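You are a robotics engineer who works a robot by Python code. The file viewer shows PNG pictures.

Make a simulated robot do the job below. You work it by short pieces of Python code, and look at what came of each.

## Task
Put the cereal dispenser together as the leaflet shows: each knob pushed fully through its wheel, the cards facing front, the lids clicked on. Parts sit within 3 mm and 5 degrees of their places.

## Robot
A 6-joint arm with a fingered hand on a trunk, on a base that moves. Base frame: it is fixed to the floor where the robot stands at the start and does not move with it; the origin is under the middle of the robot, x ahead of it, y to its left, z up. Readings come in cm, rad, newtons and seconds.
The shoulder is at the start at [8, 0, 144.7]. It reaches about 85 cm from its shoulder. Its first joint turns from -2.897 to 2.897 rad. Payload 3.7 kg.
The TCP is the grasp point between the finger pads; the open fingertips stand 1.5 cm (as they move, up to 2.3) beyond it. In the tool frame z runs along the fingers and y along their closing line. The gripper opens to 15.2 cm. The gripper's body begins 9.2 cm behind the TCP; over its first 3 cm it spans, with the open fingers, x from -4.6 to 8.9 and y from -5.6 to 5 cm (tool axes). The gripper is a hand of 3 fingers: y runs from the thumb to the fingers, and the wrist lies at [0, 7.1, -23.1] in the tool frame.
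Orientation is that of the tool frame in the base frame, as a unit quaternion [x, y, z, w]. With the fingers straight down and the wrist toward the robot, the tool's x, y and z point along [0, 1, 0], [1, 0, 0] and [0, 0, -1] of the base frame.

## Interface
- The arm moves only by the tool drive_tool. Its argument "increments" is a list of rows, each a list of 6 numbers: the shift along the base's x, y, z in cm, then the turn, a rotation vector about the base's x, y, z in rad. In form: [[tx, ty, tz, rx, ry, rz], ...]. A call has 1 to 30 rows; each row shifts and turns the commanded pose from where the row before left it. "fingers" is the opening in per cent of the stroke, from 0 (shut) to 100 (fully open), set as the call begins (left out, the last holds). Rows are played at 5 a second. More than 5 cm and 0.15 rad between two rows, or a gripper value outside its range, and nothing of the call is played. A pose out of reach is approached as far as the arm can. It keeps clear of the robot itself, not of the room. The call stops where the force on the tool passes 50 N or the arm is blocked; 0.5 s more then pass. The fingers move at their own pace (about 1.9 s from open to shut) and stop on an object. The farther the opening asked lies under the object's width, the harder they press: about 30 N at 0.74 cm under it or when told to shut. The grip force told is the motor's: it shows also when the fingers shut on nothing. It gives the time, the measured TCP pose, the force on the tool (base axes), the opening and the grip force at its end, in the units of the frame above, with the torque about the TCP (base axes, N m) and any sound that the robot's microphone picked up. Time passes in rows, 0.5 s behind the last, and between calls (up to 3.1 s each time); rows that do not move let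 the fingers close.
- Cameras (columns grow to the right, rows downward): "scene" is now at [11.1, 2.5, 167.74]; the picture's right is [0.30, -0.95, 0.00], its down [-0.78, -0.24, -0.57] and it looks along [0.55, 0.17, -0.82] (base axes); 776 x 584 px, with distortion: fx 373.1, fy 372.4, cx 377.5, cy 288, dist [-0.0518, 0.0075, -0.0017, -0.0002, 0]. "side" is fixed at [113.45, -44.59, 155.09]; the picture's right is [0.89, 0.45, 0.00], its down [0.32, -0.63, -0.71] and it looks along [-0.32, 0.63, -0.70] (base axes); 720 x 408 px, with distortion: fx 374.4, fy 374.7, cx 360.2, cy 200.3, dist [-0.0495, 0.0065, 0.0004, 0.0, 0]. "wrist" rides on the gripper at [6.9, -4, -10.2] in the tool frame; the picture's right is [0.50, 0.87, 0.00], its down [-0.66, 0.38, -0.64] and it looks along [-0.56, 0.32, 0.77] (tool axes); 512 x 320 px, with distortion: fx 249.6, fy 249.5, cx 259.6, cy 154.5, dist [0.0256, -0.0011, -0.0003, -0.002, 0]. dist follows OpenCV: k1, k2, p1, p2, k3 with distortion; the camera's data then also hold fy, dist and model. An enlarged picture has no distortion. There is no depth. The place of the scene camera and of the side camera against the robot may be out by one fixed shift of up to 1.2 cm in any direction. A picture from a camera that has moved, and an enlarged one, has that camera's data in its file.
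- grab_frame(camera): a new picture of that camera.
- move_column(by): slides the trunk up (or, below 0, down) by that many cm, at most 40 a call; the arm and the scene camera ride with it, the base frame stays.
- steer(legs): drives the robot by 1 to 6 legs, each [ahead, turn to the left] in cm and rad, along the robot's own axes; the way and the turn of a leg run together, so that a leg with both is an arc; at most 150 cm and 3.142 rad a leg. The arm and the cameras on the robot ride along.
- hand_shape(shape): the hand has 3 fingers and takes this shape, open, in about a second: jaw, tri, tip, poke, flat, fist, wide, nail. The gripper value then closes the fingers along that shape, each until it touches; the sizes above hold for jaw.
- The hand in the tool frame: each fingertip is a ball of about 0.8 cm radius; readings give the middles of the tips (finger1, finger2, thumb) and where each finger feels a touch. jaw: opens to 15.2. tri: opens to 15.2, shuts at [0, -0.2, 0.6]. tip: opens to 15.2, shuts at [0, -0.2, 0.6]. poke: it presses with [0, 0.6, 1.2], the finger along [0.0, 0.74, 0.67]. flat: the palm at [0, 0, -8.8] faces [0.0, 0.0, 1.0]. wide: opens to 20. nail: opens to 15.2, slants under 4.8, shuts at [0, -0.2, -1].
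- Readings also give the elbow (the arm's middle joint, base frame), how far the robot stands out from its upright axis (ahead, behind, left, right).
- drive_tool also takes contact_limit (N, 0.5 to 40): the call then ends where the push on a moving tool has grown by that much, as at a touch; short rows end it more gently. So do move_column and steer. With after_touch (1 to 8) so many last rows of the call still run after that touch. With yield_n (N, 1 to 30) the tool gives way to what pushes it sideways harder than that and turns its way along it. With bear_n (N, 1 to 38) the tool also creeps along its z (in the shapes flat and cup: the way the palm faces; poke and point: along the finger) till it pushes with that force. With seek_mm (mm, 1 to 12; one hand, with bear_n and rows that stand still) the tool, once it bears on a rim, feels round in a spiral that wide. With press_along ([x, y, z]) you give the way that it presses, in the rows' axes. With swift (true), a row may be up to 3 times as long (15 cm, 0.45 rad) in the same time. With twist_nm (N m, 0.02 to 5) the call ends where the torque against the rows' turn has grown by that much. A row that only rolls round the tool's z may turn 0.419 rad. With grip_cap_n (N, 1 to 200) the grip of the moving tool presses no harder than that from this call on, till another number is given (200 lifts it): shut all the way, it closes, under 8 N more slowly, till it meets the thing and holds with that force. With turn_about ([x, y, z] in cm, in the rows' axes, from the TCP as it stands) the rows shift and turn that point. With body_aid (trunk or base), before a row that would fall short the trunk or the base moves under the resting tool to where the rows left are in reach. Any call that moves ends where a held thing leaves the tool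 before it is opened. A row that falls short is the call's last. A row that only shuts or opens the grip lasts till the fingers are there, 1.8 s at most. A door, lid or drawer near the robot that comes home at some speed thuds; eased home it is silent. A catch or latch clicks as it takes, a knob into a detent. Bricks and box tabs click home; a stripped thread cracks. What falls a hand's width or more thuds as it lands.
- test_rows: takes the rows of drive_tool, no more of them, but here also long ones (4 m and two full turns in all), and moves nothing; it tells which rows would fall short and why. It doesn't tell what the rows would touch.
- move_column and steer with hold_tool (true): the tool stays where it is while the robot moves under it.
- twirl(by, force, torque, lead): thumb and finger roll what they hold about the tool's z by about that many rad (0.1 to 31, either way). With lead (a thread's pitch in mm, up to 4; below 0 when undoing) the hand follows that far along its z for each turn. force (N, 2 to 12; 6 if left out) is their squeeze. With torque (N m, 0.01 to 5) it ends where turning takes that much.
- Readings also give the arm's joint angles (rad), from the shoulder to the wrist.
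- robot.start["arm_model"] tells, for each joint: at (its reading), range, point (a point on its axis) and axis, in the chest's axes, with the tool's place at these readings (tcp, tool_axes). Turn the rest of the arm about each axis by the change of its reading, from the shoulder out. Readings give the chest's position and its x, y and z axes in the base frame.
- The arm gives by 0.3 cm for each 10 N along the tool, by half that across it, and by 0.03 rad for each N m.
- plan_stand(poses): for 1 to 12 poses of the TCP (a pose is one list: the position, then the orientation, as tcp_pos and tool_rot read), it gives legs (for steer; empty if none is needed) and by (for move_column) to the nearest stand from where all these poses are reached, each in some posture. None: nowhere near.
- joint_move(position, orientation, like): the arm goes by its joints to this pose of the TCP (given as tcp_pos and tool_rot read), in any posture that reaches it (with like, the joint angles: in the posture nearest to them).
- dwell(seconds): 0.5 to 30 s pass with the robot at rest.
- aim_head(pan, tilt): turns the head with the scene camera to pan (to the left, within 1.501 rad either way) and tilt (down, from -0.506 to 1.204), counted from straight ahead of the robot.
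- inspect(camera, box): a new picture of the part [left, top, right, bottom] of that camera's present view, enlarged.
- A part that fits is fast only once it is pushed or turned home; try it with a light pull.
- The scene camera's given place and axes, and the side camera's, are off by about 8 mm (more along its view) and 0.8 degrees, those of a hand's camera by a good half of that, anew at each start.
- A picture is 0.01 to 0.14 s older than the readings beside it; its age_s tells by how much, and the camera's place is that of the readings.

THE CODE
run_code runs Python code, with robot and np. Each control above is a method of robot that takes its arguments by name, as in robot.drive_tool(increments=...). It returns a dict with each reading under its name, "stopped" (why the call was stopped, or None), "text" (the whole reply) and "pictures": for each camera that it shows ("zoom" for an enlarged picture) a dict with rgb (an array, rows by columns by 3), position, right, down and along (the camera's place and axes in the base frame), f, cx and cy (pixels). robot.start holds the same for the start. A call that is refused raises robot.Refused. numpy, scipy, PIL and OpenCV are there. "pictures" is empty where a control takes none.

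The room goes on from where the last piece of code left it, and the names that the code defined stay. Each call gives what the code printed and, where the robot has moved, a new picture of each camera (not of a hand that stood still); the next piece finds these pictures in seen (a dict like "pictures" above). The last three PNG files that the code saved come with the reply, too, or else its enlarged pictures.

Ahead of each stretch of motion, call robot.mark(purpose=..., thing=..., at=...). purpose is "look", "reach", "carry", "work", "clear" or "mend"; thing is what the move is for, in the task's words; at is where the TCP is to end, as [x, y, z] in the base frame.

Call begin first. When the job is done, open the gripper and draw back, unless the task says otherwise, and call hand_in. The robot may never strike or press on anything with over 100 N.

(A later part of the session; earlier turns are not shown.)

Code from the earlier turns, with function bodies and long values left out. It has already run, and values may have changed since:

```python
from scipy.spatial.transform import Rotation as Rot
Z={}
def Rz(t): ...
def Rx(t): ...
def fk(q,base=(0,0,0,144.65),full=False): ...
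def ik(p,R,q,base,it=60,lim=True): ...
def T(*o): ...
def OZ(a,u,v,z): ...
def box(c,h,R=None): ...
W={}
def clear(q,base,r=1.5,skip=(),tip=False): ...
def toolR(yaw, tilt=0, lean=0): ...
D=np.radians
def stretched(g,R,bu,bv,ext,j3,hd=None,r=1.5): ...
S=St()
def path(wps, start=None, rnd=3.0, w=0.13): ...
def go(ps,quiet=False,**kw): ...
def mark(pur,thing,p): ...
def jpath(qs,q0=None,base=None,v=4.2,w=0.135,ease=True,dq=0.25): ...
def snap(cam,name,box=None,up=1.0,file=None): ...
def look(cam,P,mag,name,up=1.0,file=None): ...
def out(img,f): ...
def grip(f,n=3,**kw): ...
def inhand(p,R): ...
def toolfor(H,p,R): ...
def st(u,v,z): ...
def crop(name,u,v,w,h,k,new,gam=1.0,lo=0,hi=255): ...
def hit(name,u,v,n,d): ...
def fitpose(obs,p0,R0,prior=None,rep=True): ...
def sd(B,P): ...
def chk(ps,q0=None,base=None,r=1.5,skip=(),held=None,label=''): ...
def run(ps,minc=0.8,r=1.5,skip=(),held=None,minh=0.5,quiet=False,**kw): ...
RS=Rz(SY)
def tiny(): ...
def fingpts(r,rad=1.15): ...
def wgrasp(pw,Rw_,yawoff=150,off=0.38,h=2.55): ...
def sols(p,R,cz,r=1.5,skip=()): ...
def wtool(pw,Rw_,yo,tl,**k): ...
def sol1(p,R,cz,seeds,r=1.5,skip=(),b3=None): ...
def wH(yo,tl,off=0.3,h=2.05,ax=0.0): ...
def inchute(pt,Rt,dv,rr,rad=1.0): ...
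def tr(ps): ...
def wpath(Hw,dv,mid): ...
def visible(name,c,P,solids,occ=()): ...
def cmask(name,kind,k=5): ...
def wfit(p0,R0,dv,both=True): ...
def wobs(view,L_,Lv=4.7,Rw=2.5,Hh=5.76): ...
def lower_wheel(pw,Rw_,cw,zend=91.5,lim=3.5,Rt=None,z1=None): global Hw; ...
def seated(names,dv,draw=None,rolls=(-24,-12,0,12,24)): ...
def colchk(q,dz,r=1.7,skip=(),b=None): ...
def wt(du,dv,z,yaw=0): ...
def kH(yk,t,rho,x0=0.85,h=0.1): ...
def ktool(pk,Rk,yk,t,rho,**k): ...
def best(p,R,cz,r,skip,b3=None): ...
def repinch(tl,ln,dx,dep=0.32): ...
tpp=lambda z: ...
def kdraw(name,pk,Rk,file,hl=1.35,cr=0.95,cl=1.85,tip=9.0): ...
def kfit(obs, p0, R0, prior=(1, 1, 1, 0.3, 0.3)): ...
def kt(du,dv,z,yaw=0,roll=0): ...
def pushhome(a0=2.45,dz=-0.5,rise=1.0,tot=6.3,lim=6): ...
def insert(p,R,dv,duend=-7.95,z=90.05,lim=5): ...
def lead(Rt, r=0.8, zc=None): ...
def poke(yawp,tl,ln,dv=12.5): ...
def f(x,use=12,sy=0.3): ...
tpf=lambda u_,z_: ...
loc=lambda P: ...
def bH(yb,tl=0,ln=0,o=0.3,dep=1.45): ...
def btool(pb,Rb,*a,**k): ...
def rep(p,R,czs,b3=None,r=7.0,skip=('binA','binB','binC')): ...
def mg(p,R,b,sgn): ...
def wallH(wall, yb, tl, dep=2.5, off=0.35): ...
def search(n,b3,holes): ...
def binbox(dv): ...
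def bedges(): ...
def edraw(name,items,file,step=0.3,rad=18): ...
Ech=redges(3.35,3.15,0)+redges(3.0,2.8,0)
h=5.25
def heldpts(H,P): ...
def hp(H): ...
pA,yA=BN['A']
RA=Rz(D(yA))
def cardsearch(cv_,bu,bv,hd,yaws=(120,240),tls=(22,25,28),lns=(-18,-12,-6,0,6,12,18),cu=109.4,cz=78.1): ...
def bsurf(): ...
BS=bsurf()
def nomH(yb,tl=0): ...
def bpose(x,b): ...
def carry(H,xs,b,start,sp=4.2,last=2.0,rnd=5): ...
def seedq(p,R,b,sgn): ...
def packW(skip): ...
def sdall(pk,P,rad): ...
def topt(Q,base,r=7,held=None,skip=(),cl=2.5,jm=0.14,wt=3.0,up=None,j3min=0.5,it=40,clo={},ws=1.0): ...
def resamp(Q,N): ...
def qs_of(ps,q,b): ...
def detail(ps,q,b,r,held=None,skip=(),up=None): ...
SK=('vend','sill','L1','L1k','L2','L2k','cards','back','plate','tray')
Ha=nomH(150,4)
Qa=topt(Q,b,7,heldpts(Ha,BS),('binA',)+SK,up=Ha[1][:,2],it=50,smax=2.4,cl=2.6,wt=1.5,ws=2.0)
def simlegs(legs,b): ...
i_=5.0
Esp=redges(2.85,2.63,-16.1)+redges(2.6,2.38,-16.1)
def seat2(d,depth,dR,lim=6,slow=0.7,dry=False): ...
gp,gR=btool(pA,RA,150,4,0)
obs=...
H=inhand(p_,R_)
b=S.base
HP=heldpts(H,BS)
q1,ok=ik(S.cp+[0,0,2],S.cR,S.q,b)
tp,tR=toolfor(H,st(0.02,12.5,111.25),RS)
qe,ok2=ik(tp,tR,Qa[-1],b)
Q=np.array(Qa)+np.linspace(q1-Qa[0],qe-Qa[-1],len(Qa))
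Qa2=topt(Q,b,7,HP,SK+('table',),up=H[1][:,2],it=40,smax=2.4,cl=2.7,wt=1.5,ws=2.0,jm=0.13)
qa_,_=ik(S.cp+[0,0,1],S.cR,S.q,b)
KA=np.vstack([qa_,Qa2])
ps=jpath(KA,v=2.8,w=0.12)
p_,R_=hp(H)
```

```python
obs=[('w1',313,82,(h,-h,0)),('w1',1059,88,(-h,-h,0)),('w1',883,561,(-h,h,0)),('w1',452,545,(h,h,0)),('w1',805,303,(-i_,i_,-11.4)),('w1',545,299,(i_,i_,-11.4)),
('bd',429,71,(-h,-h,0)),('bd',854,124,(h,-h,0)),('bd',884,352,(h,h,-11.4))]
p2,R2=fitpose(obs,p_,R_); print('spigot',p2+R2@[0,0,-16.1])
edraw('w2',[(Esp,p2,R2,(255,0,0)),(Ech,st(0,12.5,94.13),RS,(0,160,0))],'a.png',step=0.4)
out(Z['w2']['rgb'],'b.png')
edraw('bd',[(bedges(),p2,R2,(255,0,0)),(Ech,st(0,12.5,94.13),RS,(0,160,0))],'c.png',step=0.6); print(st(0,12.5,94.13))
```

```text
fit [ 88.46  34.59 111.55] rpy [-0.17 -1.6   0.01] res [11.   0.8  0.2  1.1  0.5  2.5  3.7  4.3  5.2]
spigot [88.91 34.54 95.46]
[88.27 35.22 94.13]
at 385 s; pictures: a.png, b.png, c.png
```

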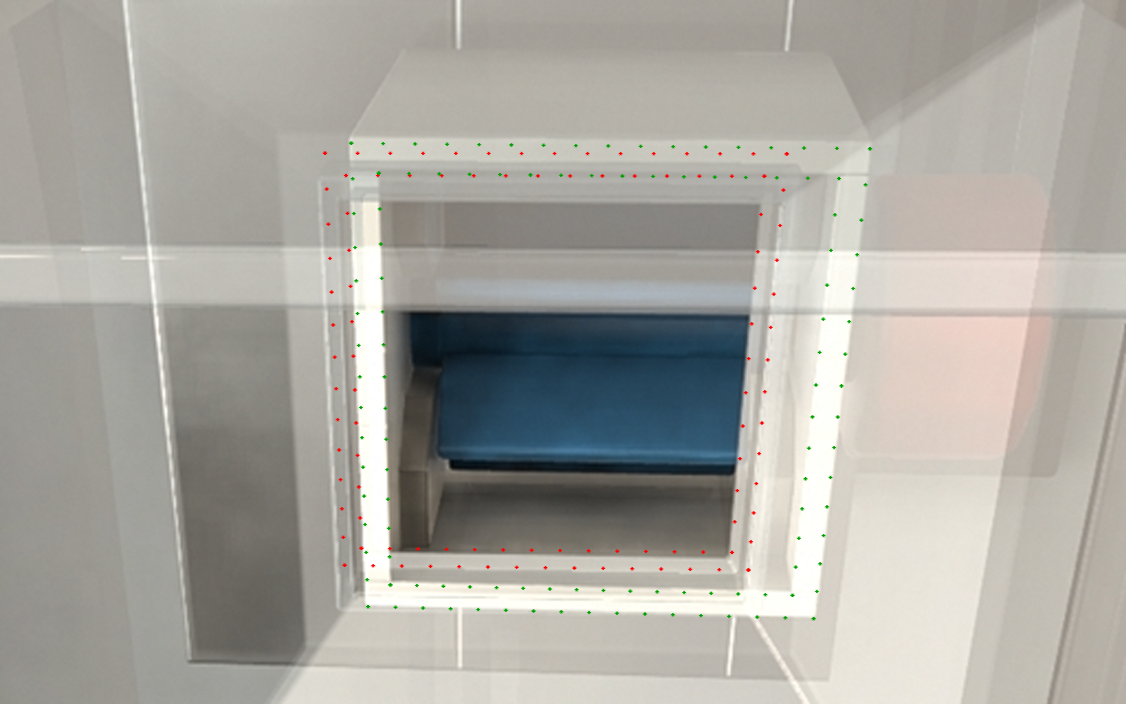

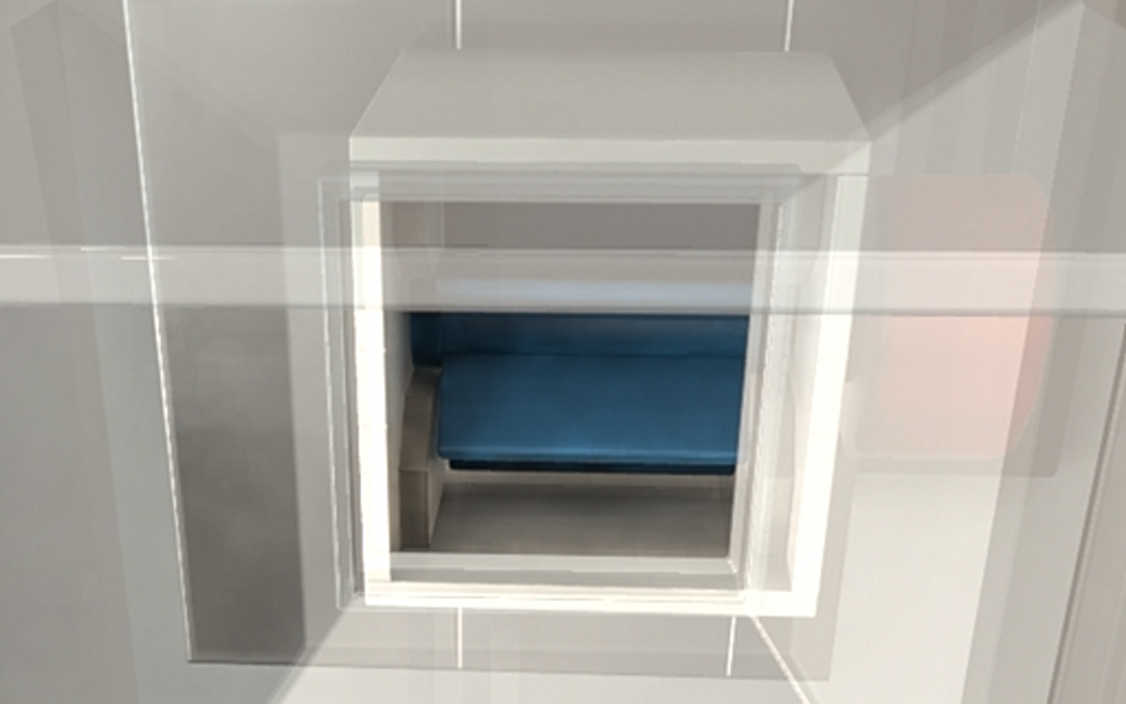

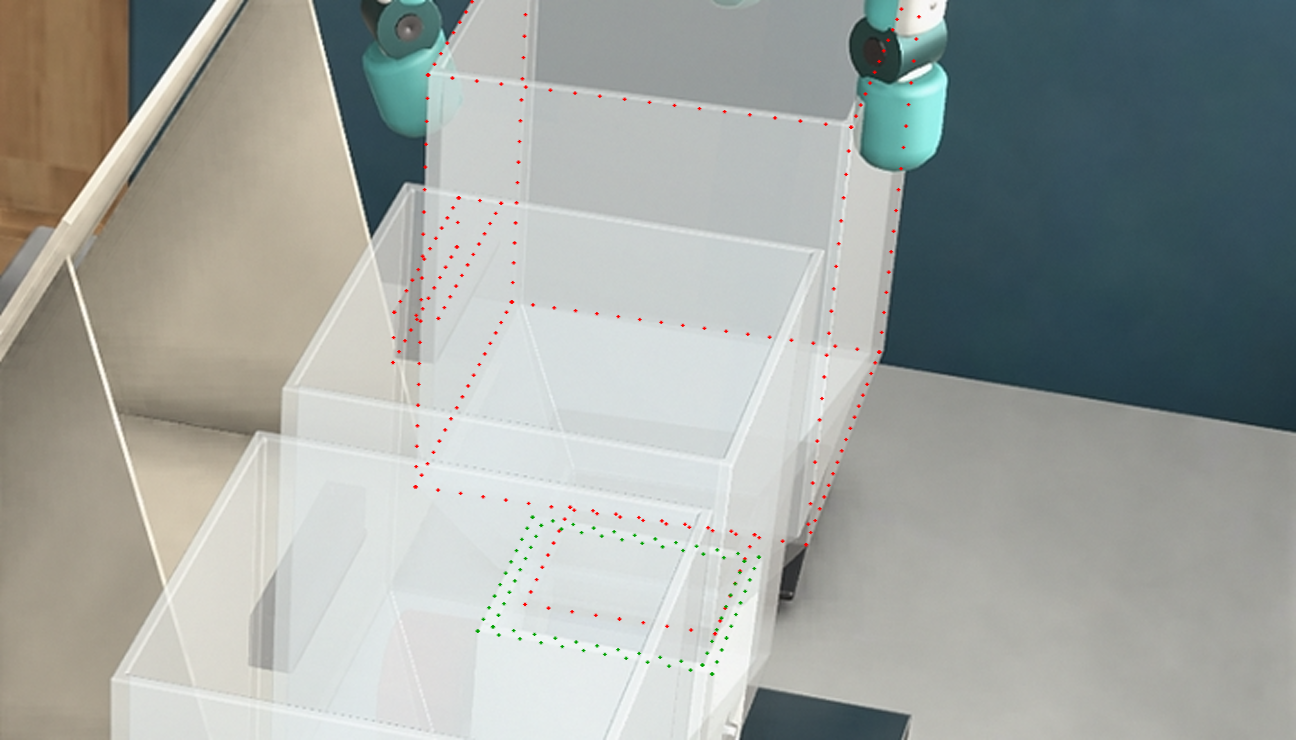

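```python
H=inhand(p2+[0.03,0.09,0],R2)
def cmdfor(H,p,R):
    tp,tR=toolfor(H,p,R); return tp+(S.cp-S.p),tR@(S.R.T@S.cR)
c0=np.array([88.28,35.16,0])
Rt=Rz(D(-0.15))
ps=path([cmdfor(H,c0+[0,0,110.95],Rt)+(0.45,),cmdfor(H,c0+[0,0,109.8],Rt)+(0.4,),cmdfor(H,c0+[0,0,108.8],Rt)+(0.18,)],rnd=0.1)
chk(ps,r=7); print(tr(ps))
r=go(ps,contact_limit=6); print([l for l in r['text'].split('\n') if 'sound' in l or 'click' in l])
p_,R_=hp(H); print(p_,Rot.from_matrix(R_).as_euler('xyz',degrees=True),'spigot',p_+R_@[0,0,-16.1])
snap('wrist','w2',[210,0,338,96],up=2.2,file='a.png'); look('side',st(0,12.5,101),6,'bd',1.8)
edraw('bd',[(bedges(),st(0,12.5,109.1),RS,(255,0,0))],'c.png',step=0.6);
```

```text
rows 12 bad [] margin 0.17 jump 0.01 clear (2.94, 'BM', 0)  q [ 0.15  0.49  1.66 -0.26 -1.45 -2.8 ]
every row is in reach
stop: stopped in row 12: the force on the tool changed by as much as was asked; the commanded pose now lies on the row's line, as far along as the tool got | p [ 88.12  35.58 108.32] ang [149.31   3.12  -1.25] F [ 0.33 -0.46 -1.8 ] M [-0.03 -0.01  0.01] w 10.83 g 19.7 
   q [ 0.15  0.49  1.68 -0.26 -1.45 -2.81] base [ 30.42  45.68   0.01 147.53] cmd [ 88.12  35.58 108.32]
   fingertips: [[5.77, 3.4, 0.63], [-4.83, 2.78, 0.58], [-0.01, -6.79, 0.58]] | touch: [[5.51, 2.97, 0.65], [-4.29, 2.49, 0.66], [0.22, -6.42, -0.18]] | joints allow a turn about the tool's z of: [1.396, -0.175] | stopped in row 12: the force on the tool changed by as much as was asked; the commanded pose now lies on the row's line, as far along as the tool got
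[]
[ 88.22  35.26 109.15] [-0.11 -0.08 -0.04] spigot [88.25 35.23 93.05]
at 388 s; pictures: scene, wrist, side, a.png, c.png
```

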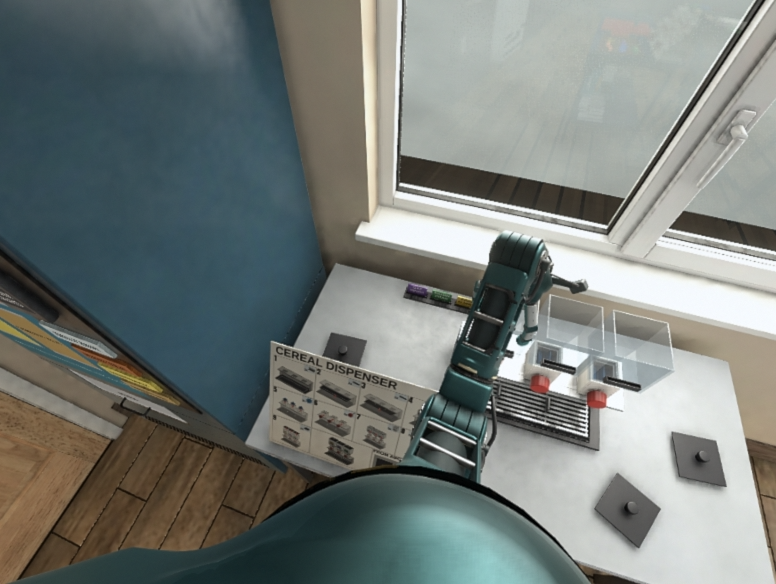

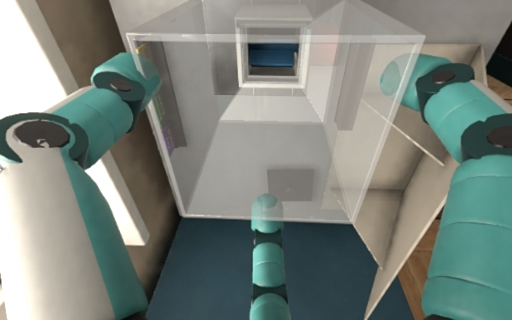

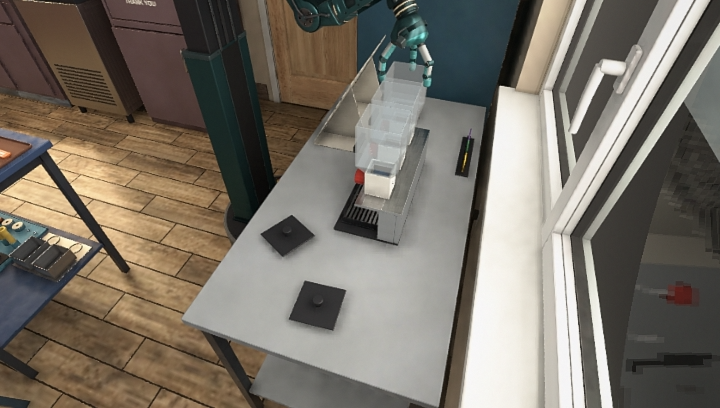

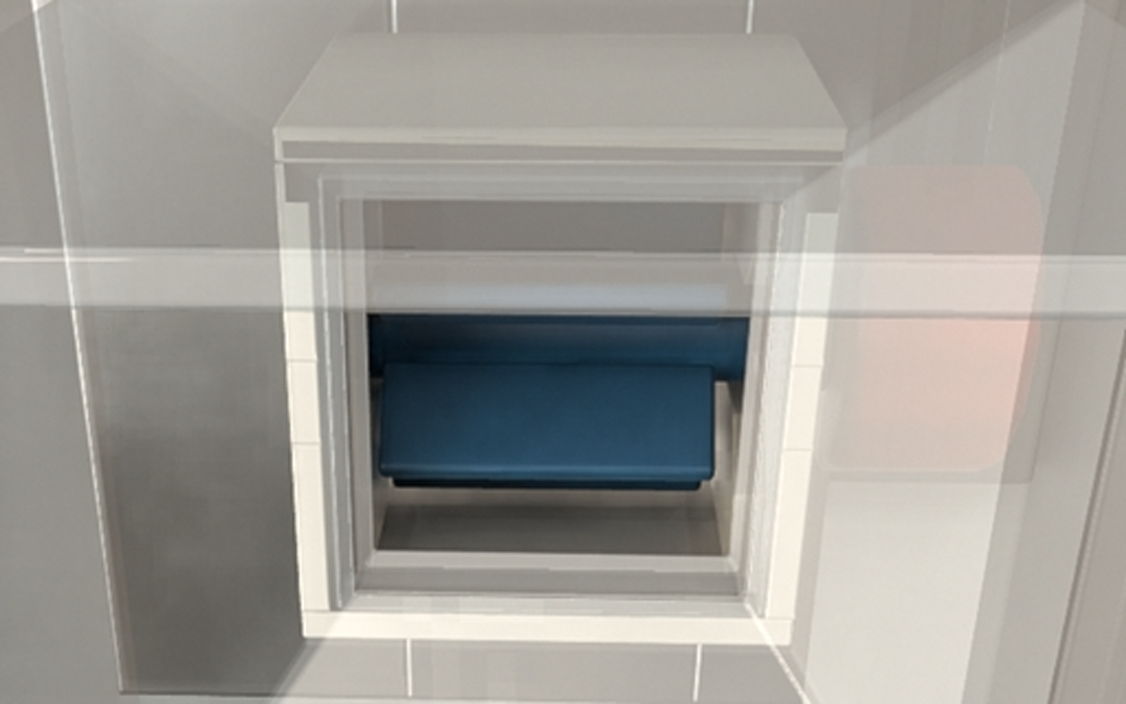

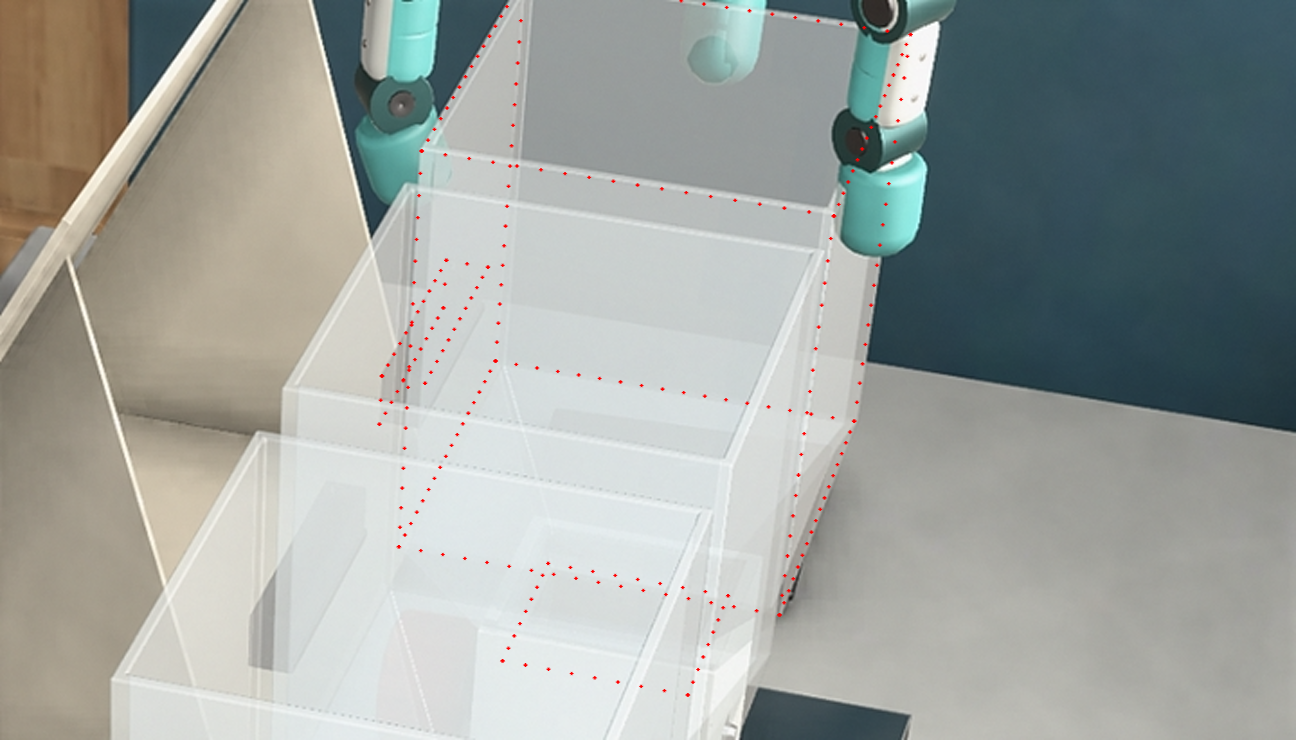

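```python
W['BL']=binbox(12.5); W['HL']=box(st(-5.85,12.5,100.87),(0.6,3.35,0.73),RS)
out(Z['cs_r']['rgb'],'a.png'); out(Z['cd_r']['rgb'],'b.png'); out(Z['cs_f']['rgb'],'c.png')
```

```text
at 388 s; pictures: a.png, b.png, c.png
```

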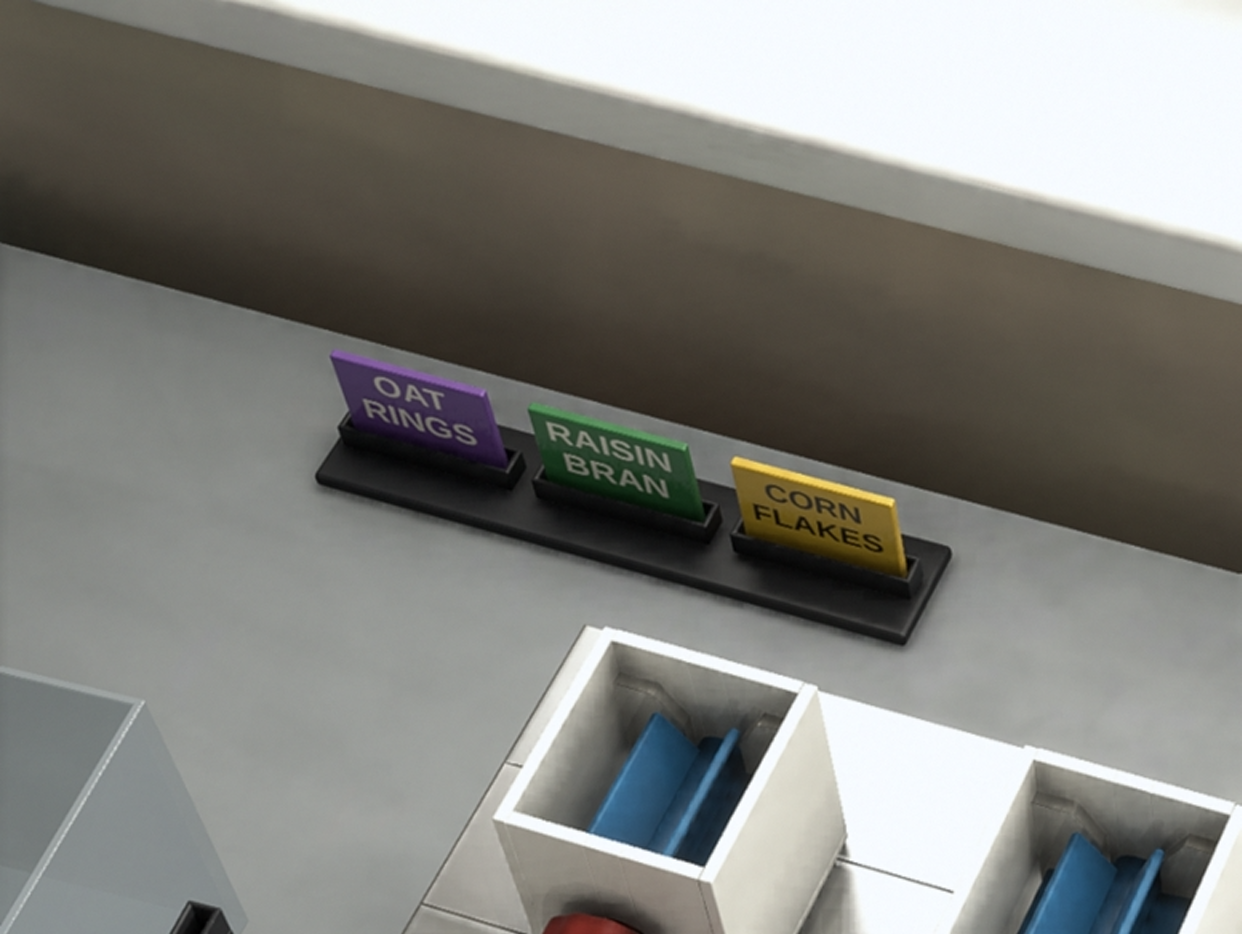

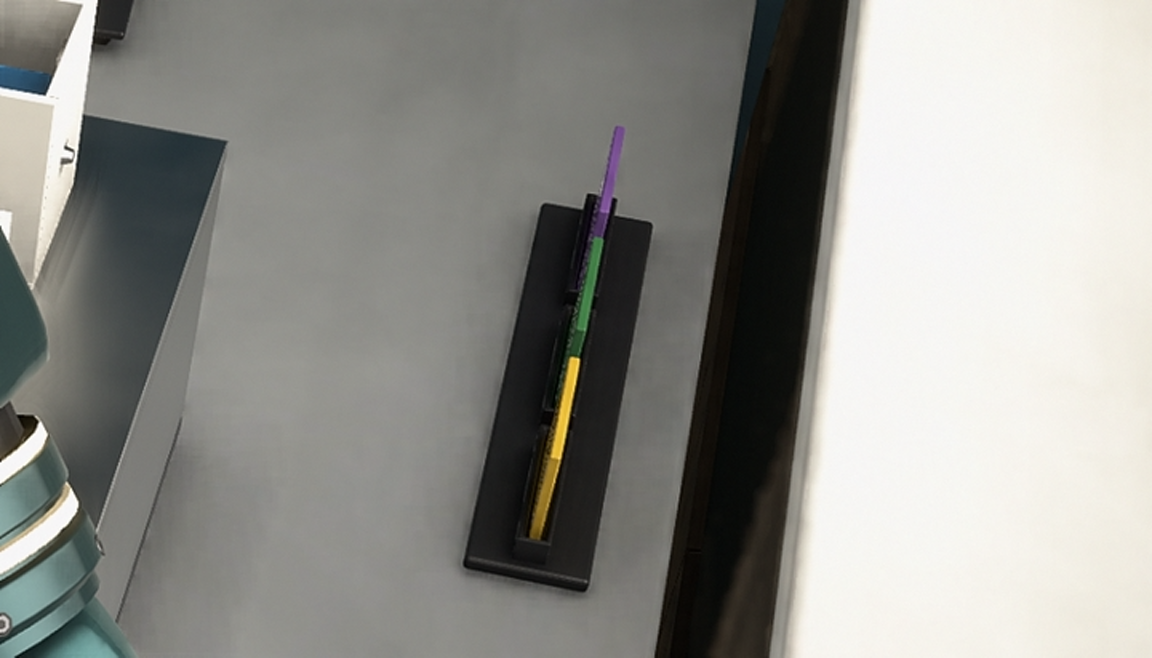

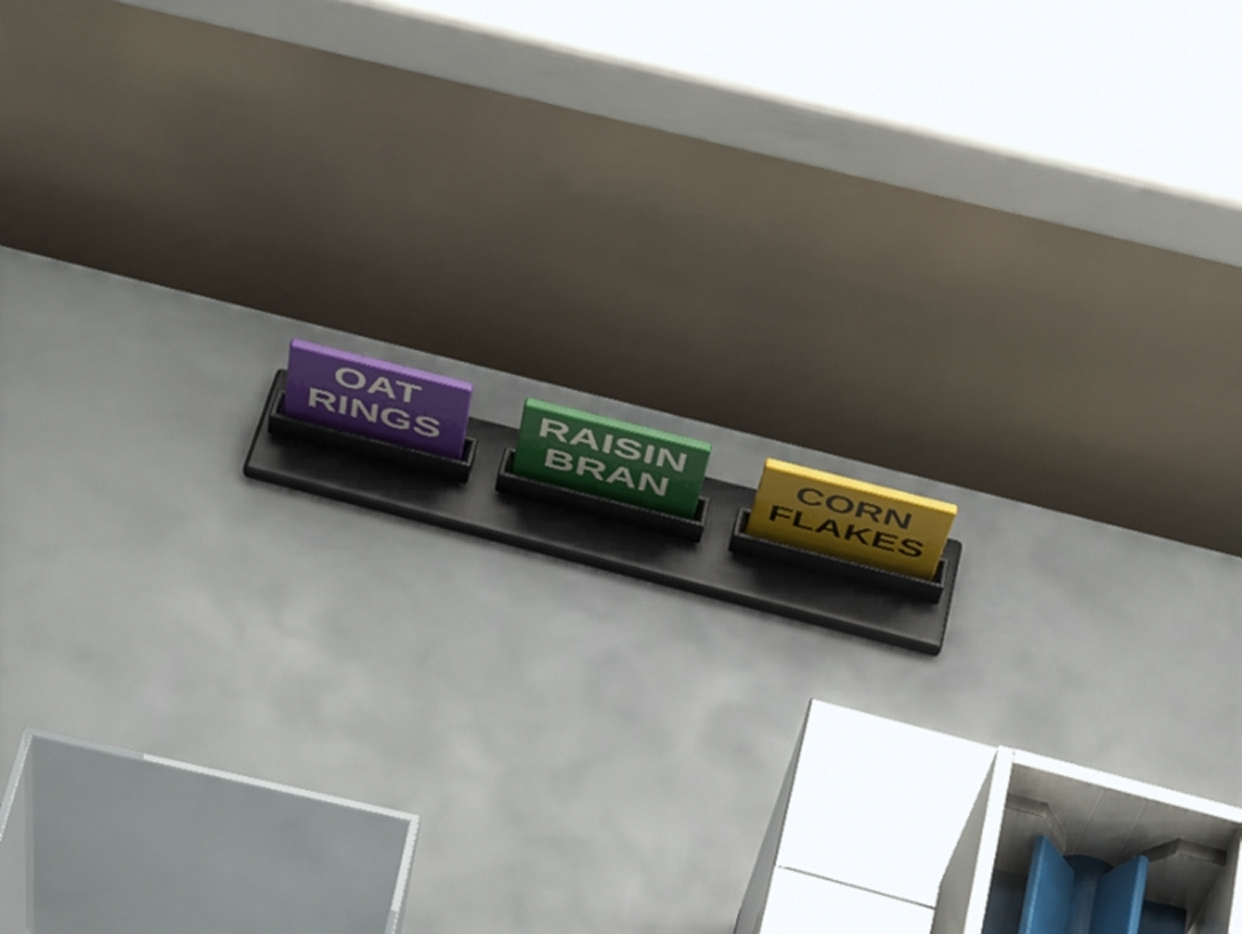

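```python
pk_={'p':[((333,353),(293,341),(620,127),(58,907)),((488,392),(472,386),(604,211),(264,647))],
'g':[((532,405),(527,401),(598,238),(321,576)),((688,446),(711,446),(581,331),(505,343))],
'y':[((735,459),(768,461),(574,358),(557,277)),((893,501),(956,508),(555,458),(726,66))]}
CT={}
for cn,v_ in pk_.items():
    e=[T(*[(n,)+pp for n,pp in zip(('cs_r','cs_f','cd_r','cs_l'),o)]) for o in v_]
    CT[cn]=(e[0][0]+e[1][0])/2; print(cn,e,'centre',CT[cn],'w',np.linalg.norm(e[0][0]-e[1][0]))
crop('cd_r',540,480,160,240,4.5,'x1',gam=0.55); out(Z['x1']['rgb'],'a.png')
crop('cs_l',700,200,460,340,2.7,'x2',gam=0.55); out(Z['x2']['rgb'],'b.png')
crop('cs_f',850,550,280,230,4.2,'x3',gam=0.55); out(Z['x3']['rgb'],'c.png')
```

```text
p [(array([109.57,  60.58,  78.97]), [0.03, 0.08, 0.02, 0.09]), (array([109.57,  54.62,  79.  ]), [0.06, 0.03, 0.02, 0.07])] centre [109.57  57.6   78.98] w 5.963471190883398
g [(array([109.54,  52.86,  78.98]), [0.02, 0.07, 0.03, 0.1]), (array([109.58,  46.94,  78.95]), [0.01, 0.05, 0.05, 0.09])] centre [109.56  49.9   78.97] w 5.921400560024954
y [(array([109.51,  45.14,  79.03]), [0.02, 0.07, 0.05, 0.12]), (array([109.5 ,  39.24,  79.01]), [0.03, 0.04, 0.06, 0.06])] centre [109.5   42.19  79.02] w 5.90291764013176
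at 388 s; pictures: a.png, b.png, c.png
```

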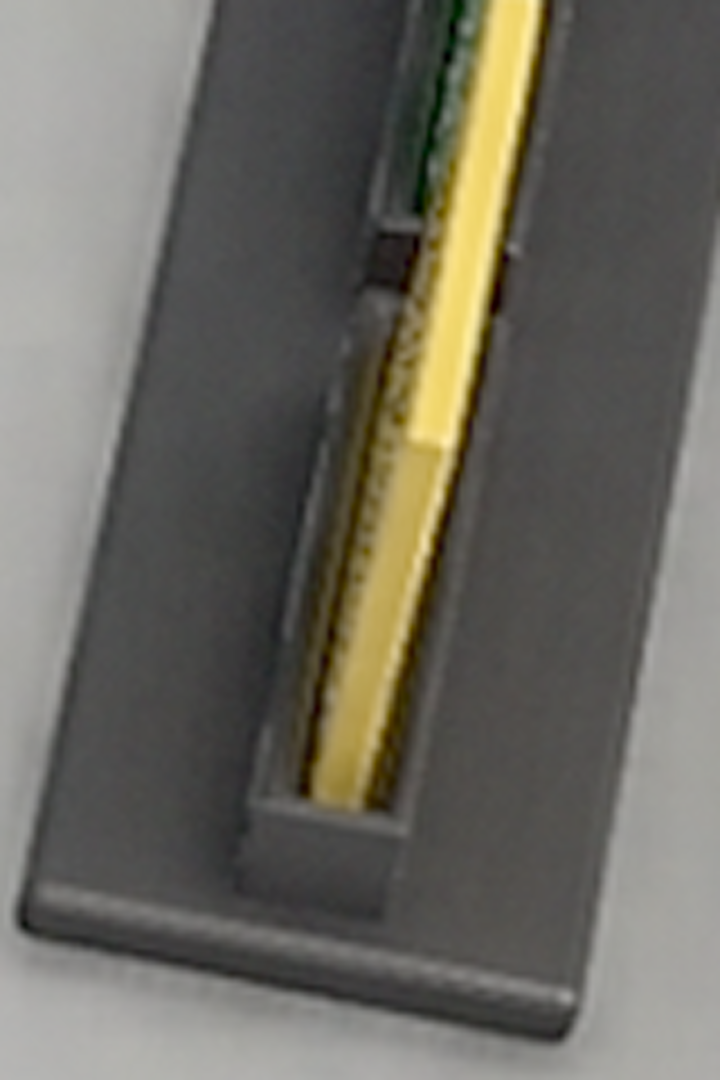

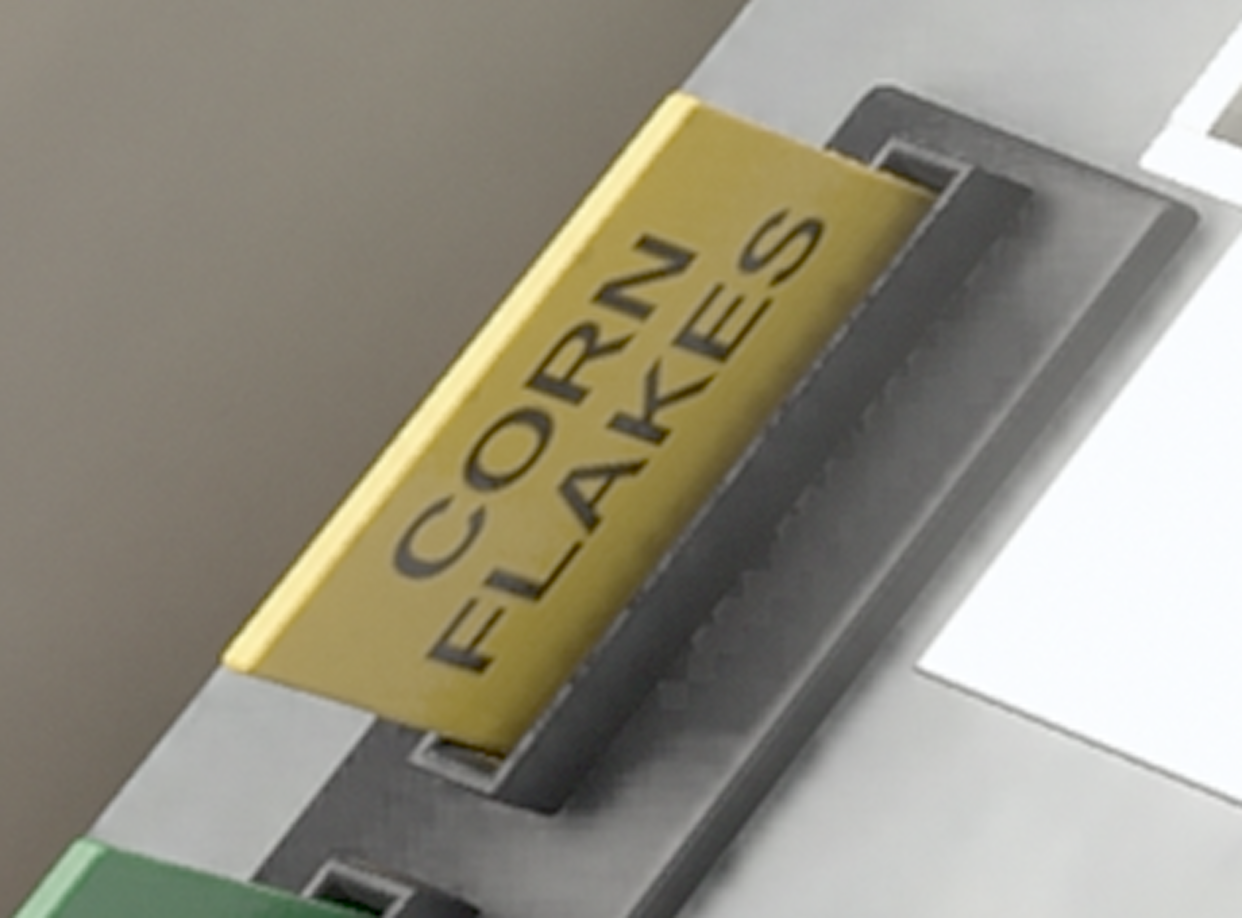

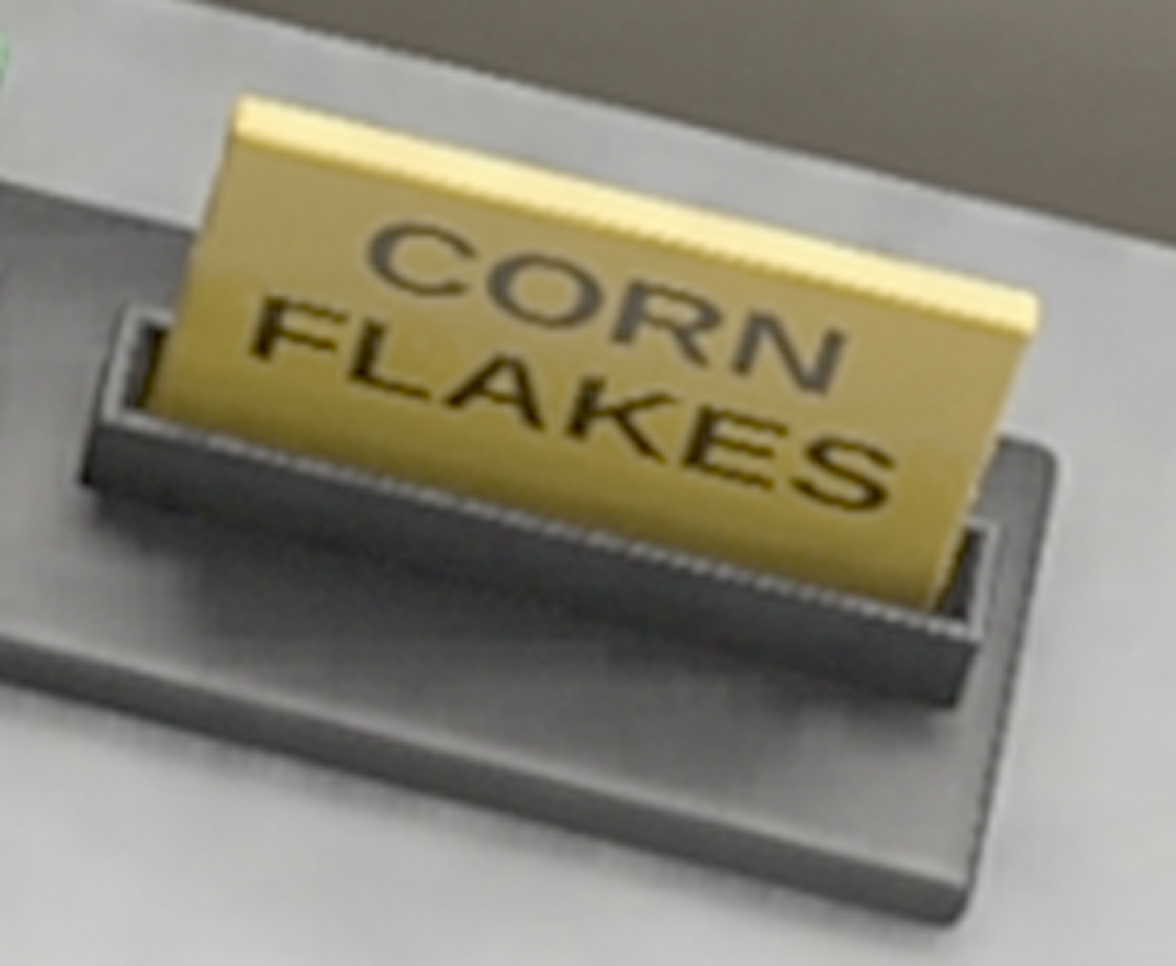

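```python
print('FRtop',T(('x1',251,797),('x2',974,166),('x3',980,640)))
print('BRtop',T(('x1',413,828),('x2',895,140),('x3',994,524)))
print('FRbot',T(('x1',236,890),('x2',1032,188),('x3',958,708)))
print('FLtop',T(('x2',490,797),('x3',100,410)),'BLtop',T(('x2',410,762),('x3',130,308)))
print('thick',np.linalg.norm(OZ('x1',408,440,79)-OZ('x1',457,447,79)), 'card at pocket',hit('x1',313,803,[0,1,0],39.2),hit('x1',362,810,[0,1,0],39.2),hit('x1',408,440,[0,1,0],39.2),hit('x1',457,447,[0,1,0],39.2))
print('base',OZ('x1',22,885,74.5),OZ('x1',580,990,74.5))
crop('hs_l',640,480,330,360,2.8,'x4',gam=0.5); out(Z['x4']['rgb'],'a.png')
crop('As',295,315,150,260,4,'x5',gam=0.5); out(Z['x5']['rgb'],'b.png')
crop('Cs',675,450,150,260,4,'x6',gam=0.5); out(Z['x6']['rgb'],'c.png')
```

```text
FRtop (array([108.88,  38.83,  75.62]), [0.08, 0.13, 0.04])
BRtop (array([110.08,  38.9 ,  75.5 ]), [0.01, 0.08, 0.08])
FRbot (array([108.92,  38.82,  74.65]), [0.05, 0.11, 0.07])
FLtop (array([108.28,  45.56,  76.48]), [0.03, 0.03]) BLtop (array([108.91,  45.52,  76.99]), [0.02, 0.02])
thick 0.37056032191159577 card at pocket [109.31  39.2   75.3 ] [109.69  39.2   75.33] [109.31  39.2   78.96] [109.68  39.2   78.99]
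base [107.28  38.47  74.5 ] [111.62  38.58  74.5 ]
at 388 s; pictures: a.png, b.png, c.png
```

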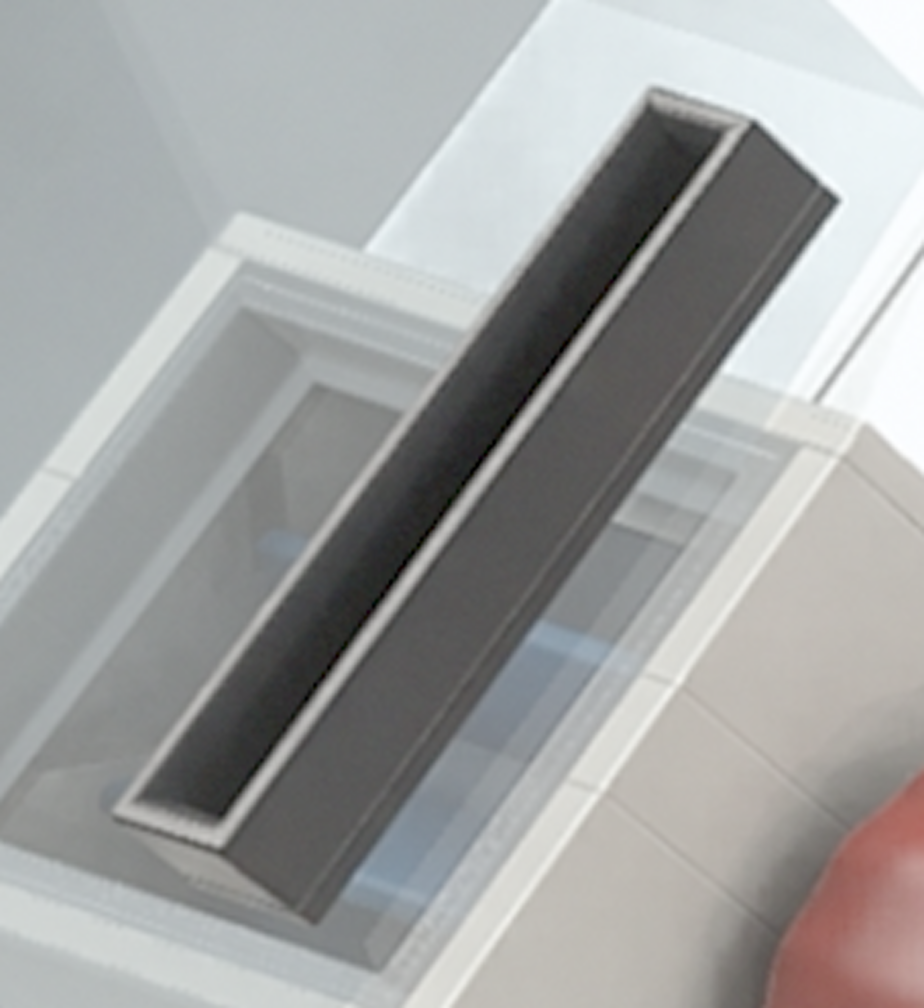

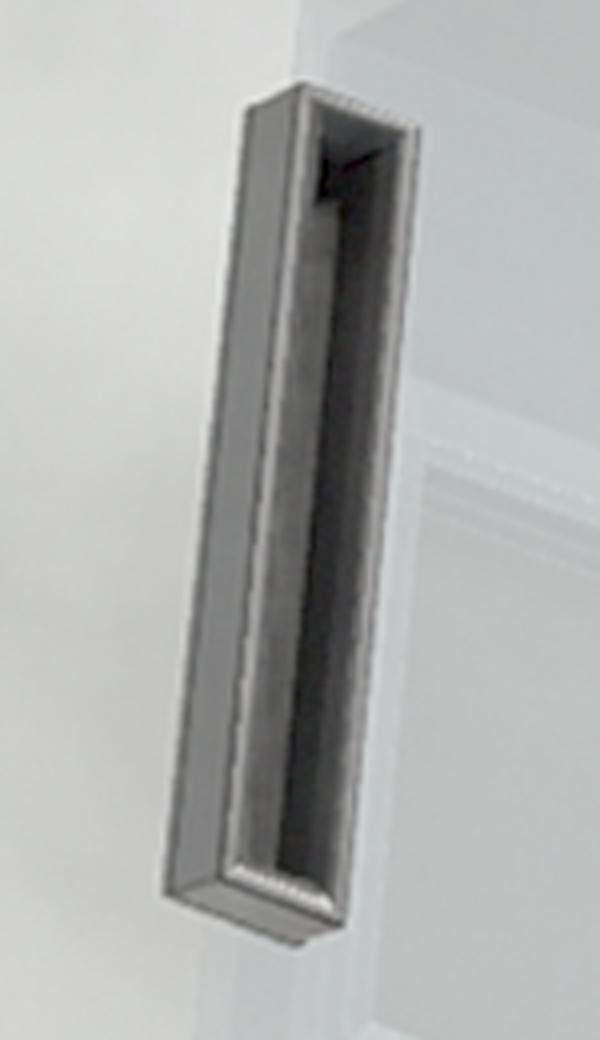

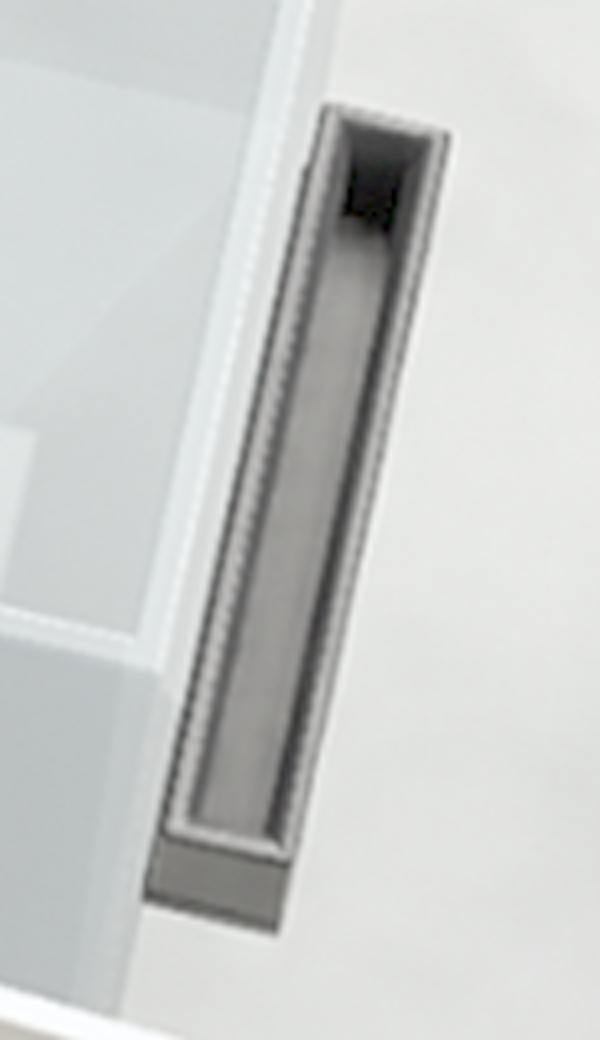

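```python
def sidepose(c,yaw,tl,ln,r=4.39):
    # grip line through c along v; two fingers behind the hand axis
    R=Rx(D(ln))@toolR(D(yaw),D(tl),0); e=R@(toolR(D(yaw)).T@[1,0,0])
    return np.array(c,float)-0.5*r*e-0.6*R[:,2],R
def armonly(q,b):
    p,R,P,A=fk(q,b,True); B=W['leaf']
    t=np.linspace(0,1,30); ua=P[1]+(P[2]-P[1])*t[:,None]; fa=P[4]-A[3]*np.linspace(0,23,30)[:,None]
    return round(float(sd(B,ua).min()),2),round(float(sd(B,fa).min()),2),round(float(np.linspace(0,23,30)[sd(B,fa).argmin()]),1)
def reachcfg(g,R,b3,j3):
    p,R_,P,A=fk(np.array([0,.9,j3,0,-1,0]),(0,0,0,144.65),True); ext=np.linalg.norm(P[4]-[8,0,144.65])
    return [(q,b) for q,b in stretched(g,R,b3[0],b3[1],ext,j3,hd=b3[2]) if abs(q[2]-j3)<0.06 and q[4]<0]
for cn in 'ygp':
  for j3 in(0.44,0.1):
    for yaw in(120,240):
      bs=None
      for tl in(20,25):
        for ln in(-12,-6,0,6,12):
            g,R=sidepose(CT[cn]-[0,0,0.7],yaw,tl,ln)
            for q,b_ in reachcfg(g,R,S.base[:3],j3):
                c=clear(q,b_,4.8,('cards','table'),True)
                if bs is None or c[0]>bs[0][0]: bs=(c,tl,ln,round(b_[3],1),np.round(q,2),armonly(q,b_))
      print(cn,j3,yaw,bs)
p,R,P,A=fk(np.array([0,1.2,0.44,0,-1,0]),(0,0,0,144.65),True); print(np.array(P),np.array(A))
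```

```text
y 0.44 120 ((-1.77, 'leaf'), 20, 12, np.float64(117.5), array([ 0.04,  1.08,  0.44, -0.53, -0.91, -1.74]), (3.73, 2.55, 23.0))
y 0.44 240 ((-3.29, 'BL'), 20, -12, np.float64(116.8), array([ 0.1 ,  1.09,  0.44,  0.6 , -0.98,  1.62]), (3.44, 2.61, 23.0))
y 0.1 120 ((1.42, 'shelf'), 20, 0, np.float64(117.1), array([-0.04,  1.22,  0.1 , -0.91, -0.83, -1.46]), (8.13, 5.19, 23.0))
y 0.1 240 ((-3.3, 'BL'), 20, -12, np.float64(117.4), array([ 0.1 ,  1.23,  0.1 ,  0.69, -0.82,  1.47]), (8.68, 5.68, 23.0))
g 0.44 120 ((-2.3, 'leaf'), 20, 12, np.float64(116.3), array([-0.1 ,  1.09,  0.44, -0.6 , -1.  , -1.61]), (3.2, 2.69, 23.0))
g 0.44 240 ((-1.93, 'leaf'), 20, -12, np.float64(117.2), array([-0.04,  1.08,  0.44,  0.52, -0.91,  1.75]), (3.57, 2.6, 23.0))
g 0.1 120 ((1.47, 'back'), 20, 12, np.float64(116.9), array([-0.1 ,  1.23,  0.1 , -0.69, -0.83, -1.46]), (8.5, 5.55, 23.0))
g 0.1 240 ((2.21, 'leaf'), 20, -12, np.float64(117.8), array([-0.04,  1.22,  0.1 ,  0.63, -0.74,  1.6 ]), (8.85, 5.81, 23.0))
p 0.44 120 ((-2.9, 'leaf'), 25, 12, np.float64(116.1), array([-0.24,  1.08,  0.44, -0.73, -1.01, -1.39]), (2.6, 1.83, 23.0))
p 0.44 240 ((-2.3, 'leaf'), 25, -12, np.float64(118.7), array([-0.17,  1.03,  0.44,  0.49, -0.74,  1.8 ]), (3.73, 1.3, 23.0))
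p 0.1 120 ((0.68, 'leaf'), 20, 12, np.float64(111.9), array([-0.23,  1.32,  0.1 , -0.7 , -0.98, -1.41]), (6.4, 4.28, 23.0))
p 0.1 240 ((1.5, 'leaf'), 20, -6, np.float64(115.8), array([-0.13,  1.25,  0.1 ,  0.68, -0.71,  1.7 ]), (7.87, 5.1, 23.0))
[[  7.99   0.01 154.48]
 [  7.99   0.01 144.66]
 [ 41.08   0.   135.56]
 [ 49.68   0.   132.64]
 [ 67.43   0.   133.87]
 [ 71.6    0.   128.26]] [[ 0.    0.   -1.  ]
 [-0.   -1.    0.  ]
 [-0.   -1.   -0.  ]
 [ 1.   -0.    0.07]
 [-0.   -1.    0.  ]
 [ 0.6  -0.   -0.8 ]]
at 388 s; pictures: none, as the robot has not moved
```

```python
snap('side','sb2',[200,300,344,408],up=1.6,file='a.png')
print('leg foot',OZ('sb',598,719,0.0))
for z_ in (10,14,18,22,26): print(z_,OZ('sb',548,668,z_),OZ('sb',610,535,z_),OZ('sb',735,739,z_))
print('leg top', [hit('sb',u_,v_,[0,1,0],vv) for u_,v_ in((383,460),(415,470),(472,489)) for vv in(-31.5,)])
snap('side','sb3',[190,150,330,290],up=1.6,file='b.png');
```

```text
leg foot [ 57.38 -30.14   0.  ]
10 [ 53.08 -29.42  10.  ] [ 52.63 -14.79  10.  ] [ 74.6  -29.61  10.  ]
14 [ 54.5  -30.33  14.  ] [ 54.07 -16.09  14.  ] [ 75.43 -30.5   14.  ]
18 [ 55.93 -31.23  18.  ] [ 55.5  -17.39  18.  ] [ 76.27 -31.4   18.  ]
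22 [ 57.35 -32.13  22.  ] [ 56.94 -18.7   22.  ] [ 77.1 -32.3  22. ]
26 [ 58.78 -33.03  26.  ] [ 58.38 -20.    26.  ] [ 77.94 -33.19  26.  ]
leg top [array([ 51.59, -31.5 ,  60.88]), array([ 54.48, -31.5 ,  61.07]), array([ 59.46, -31.5 ,  61.16])]
at 388 s; pictures: a.png, b.png
```

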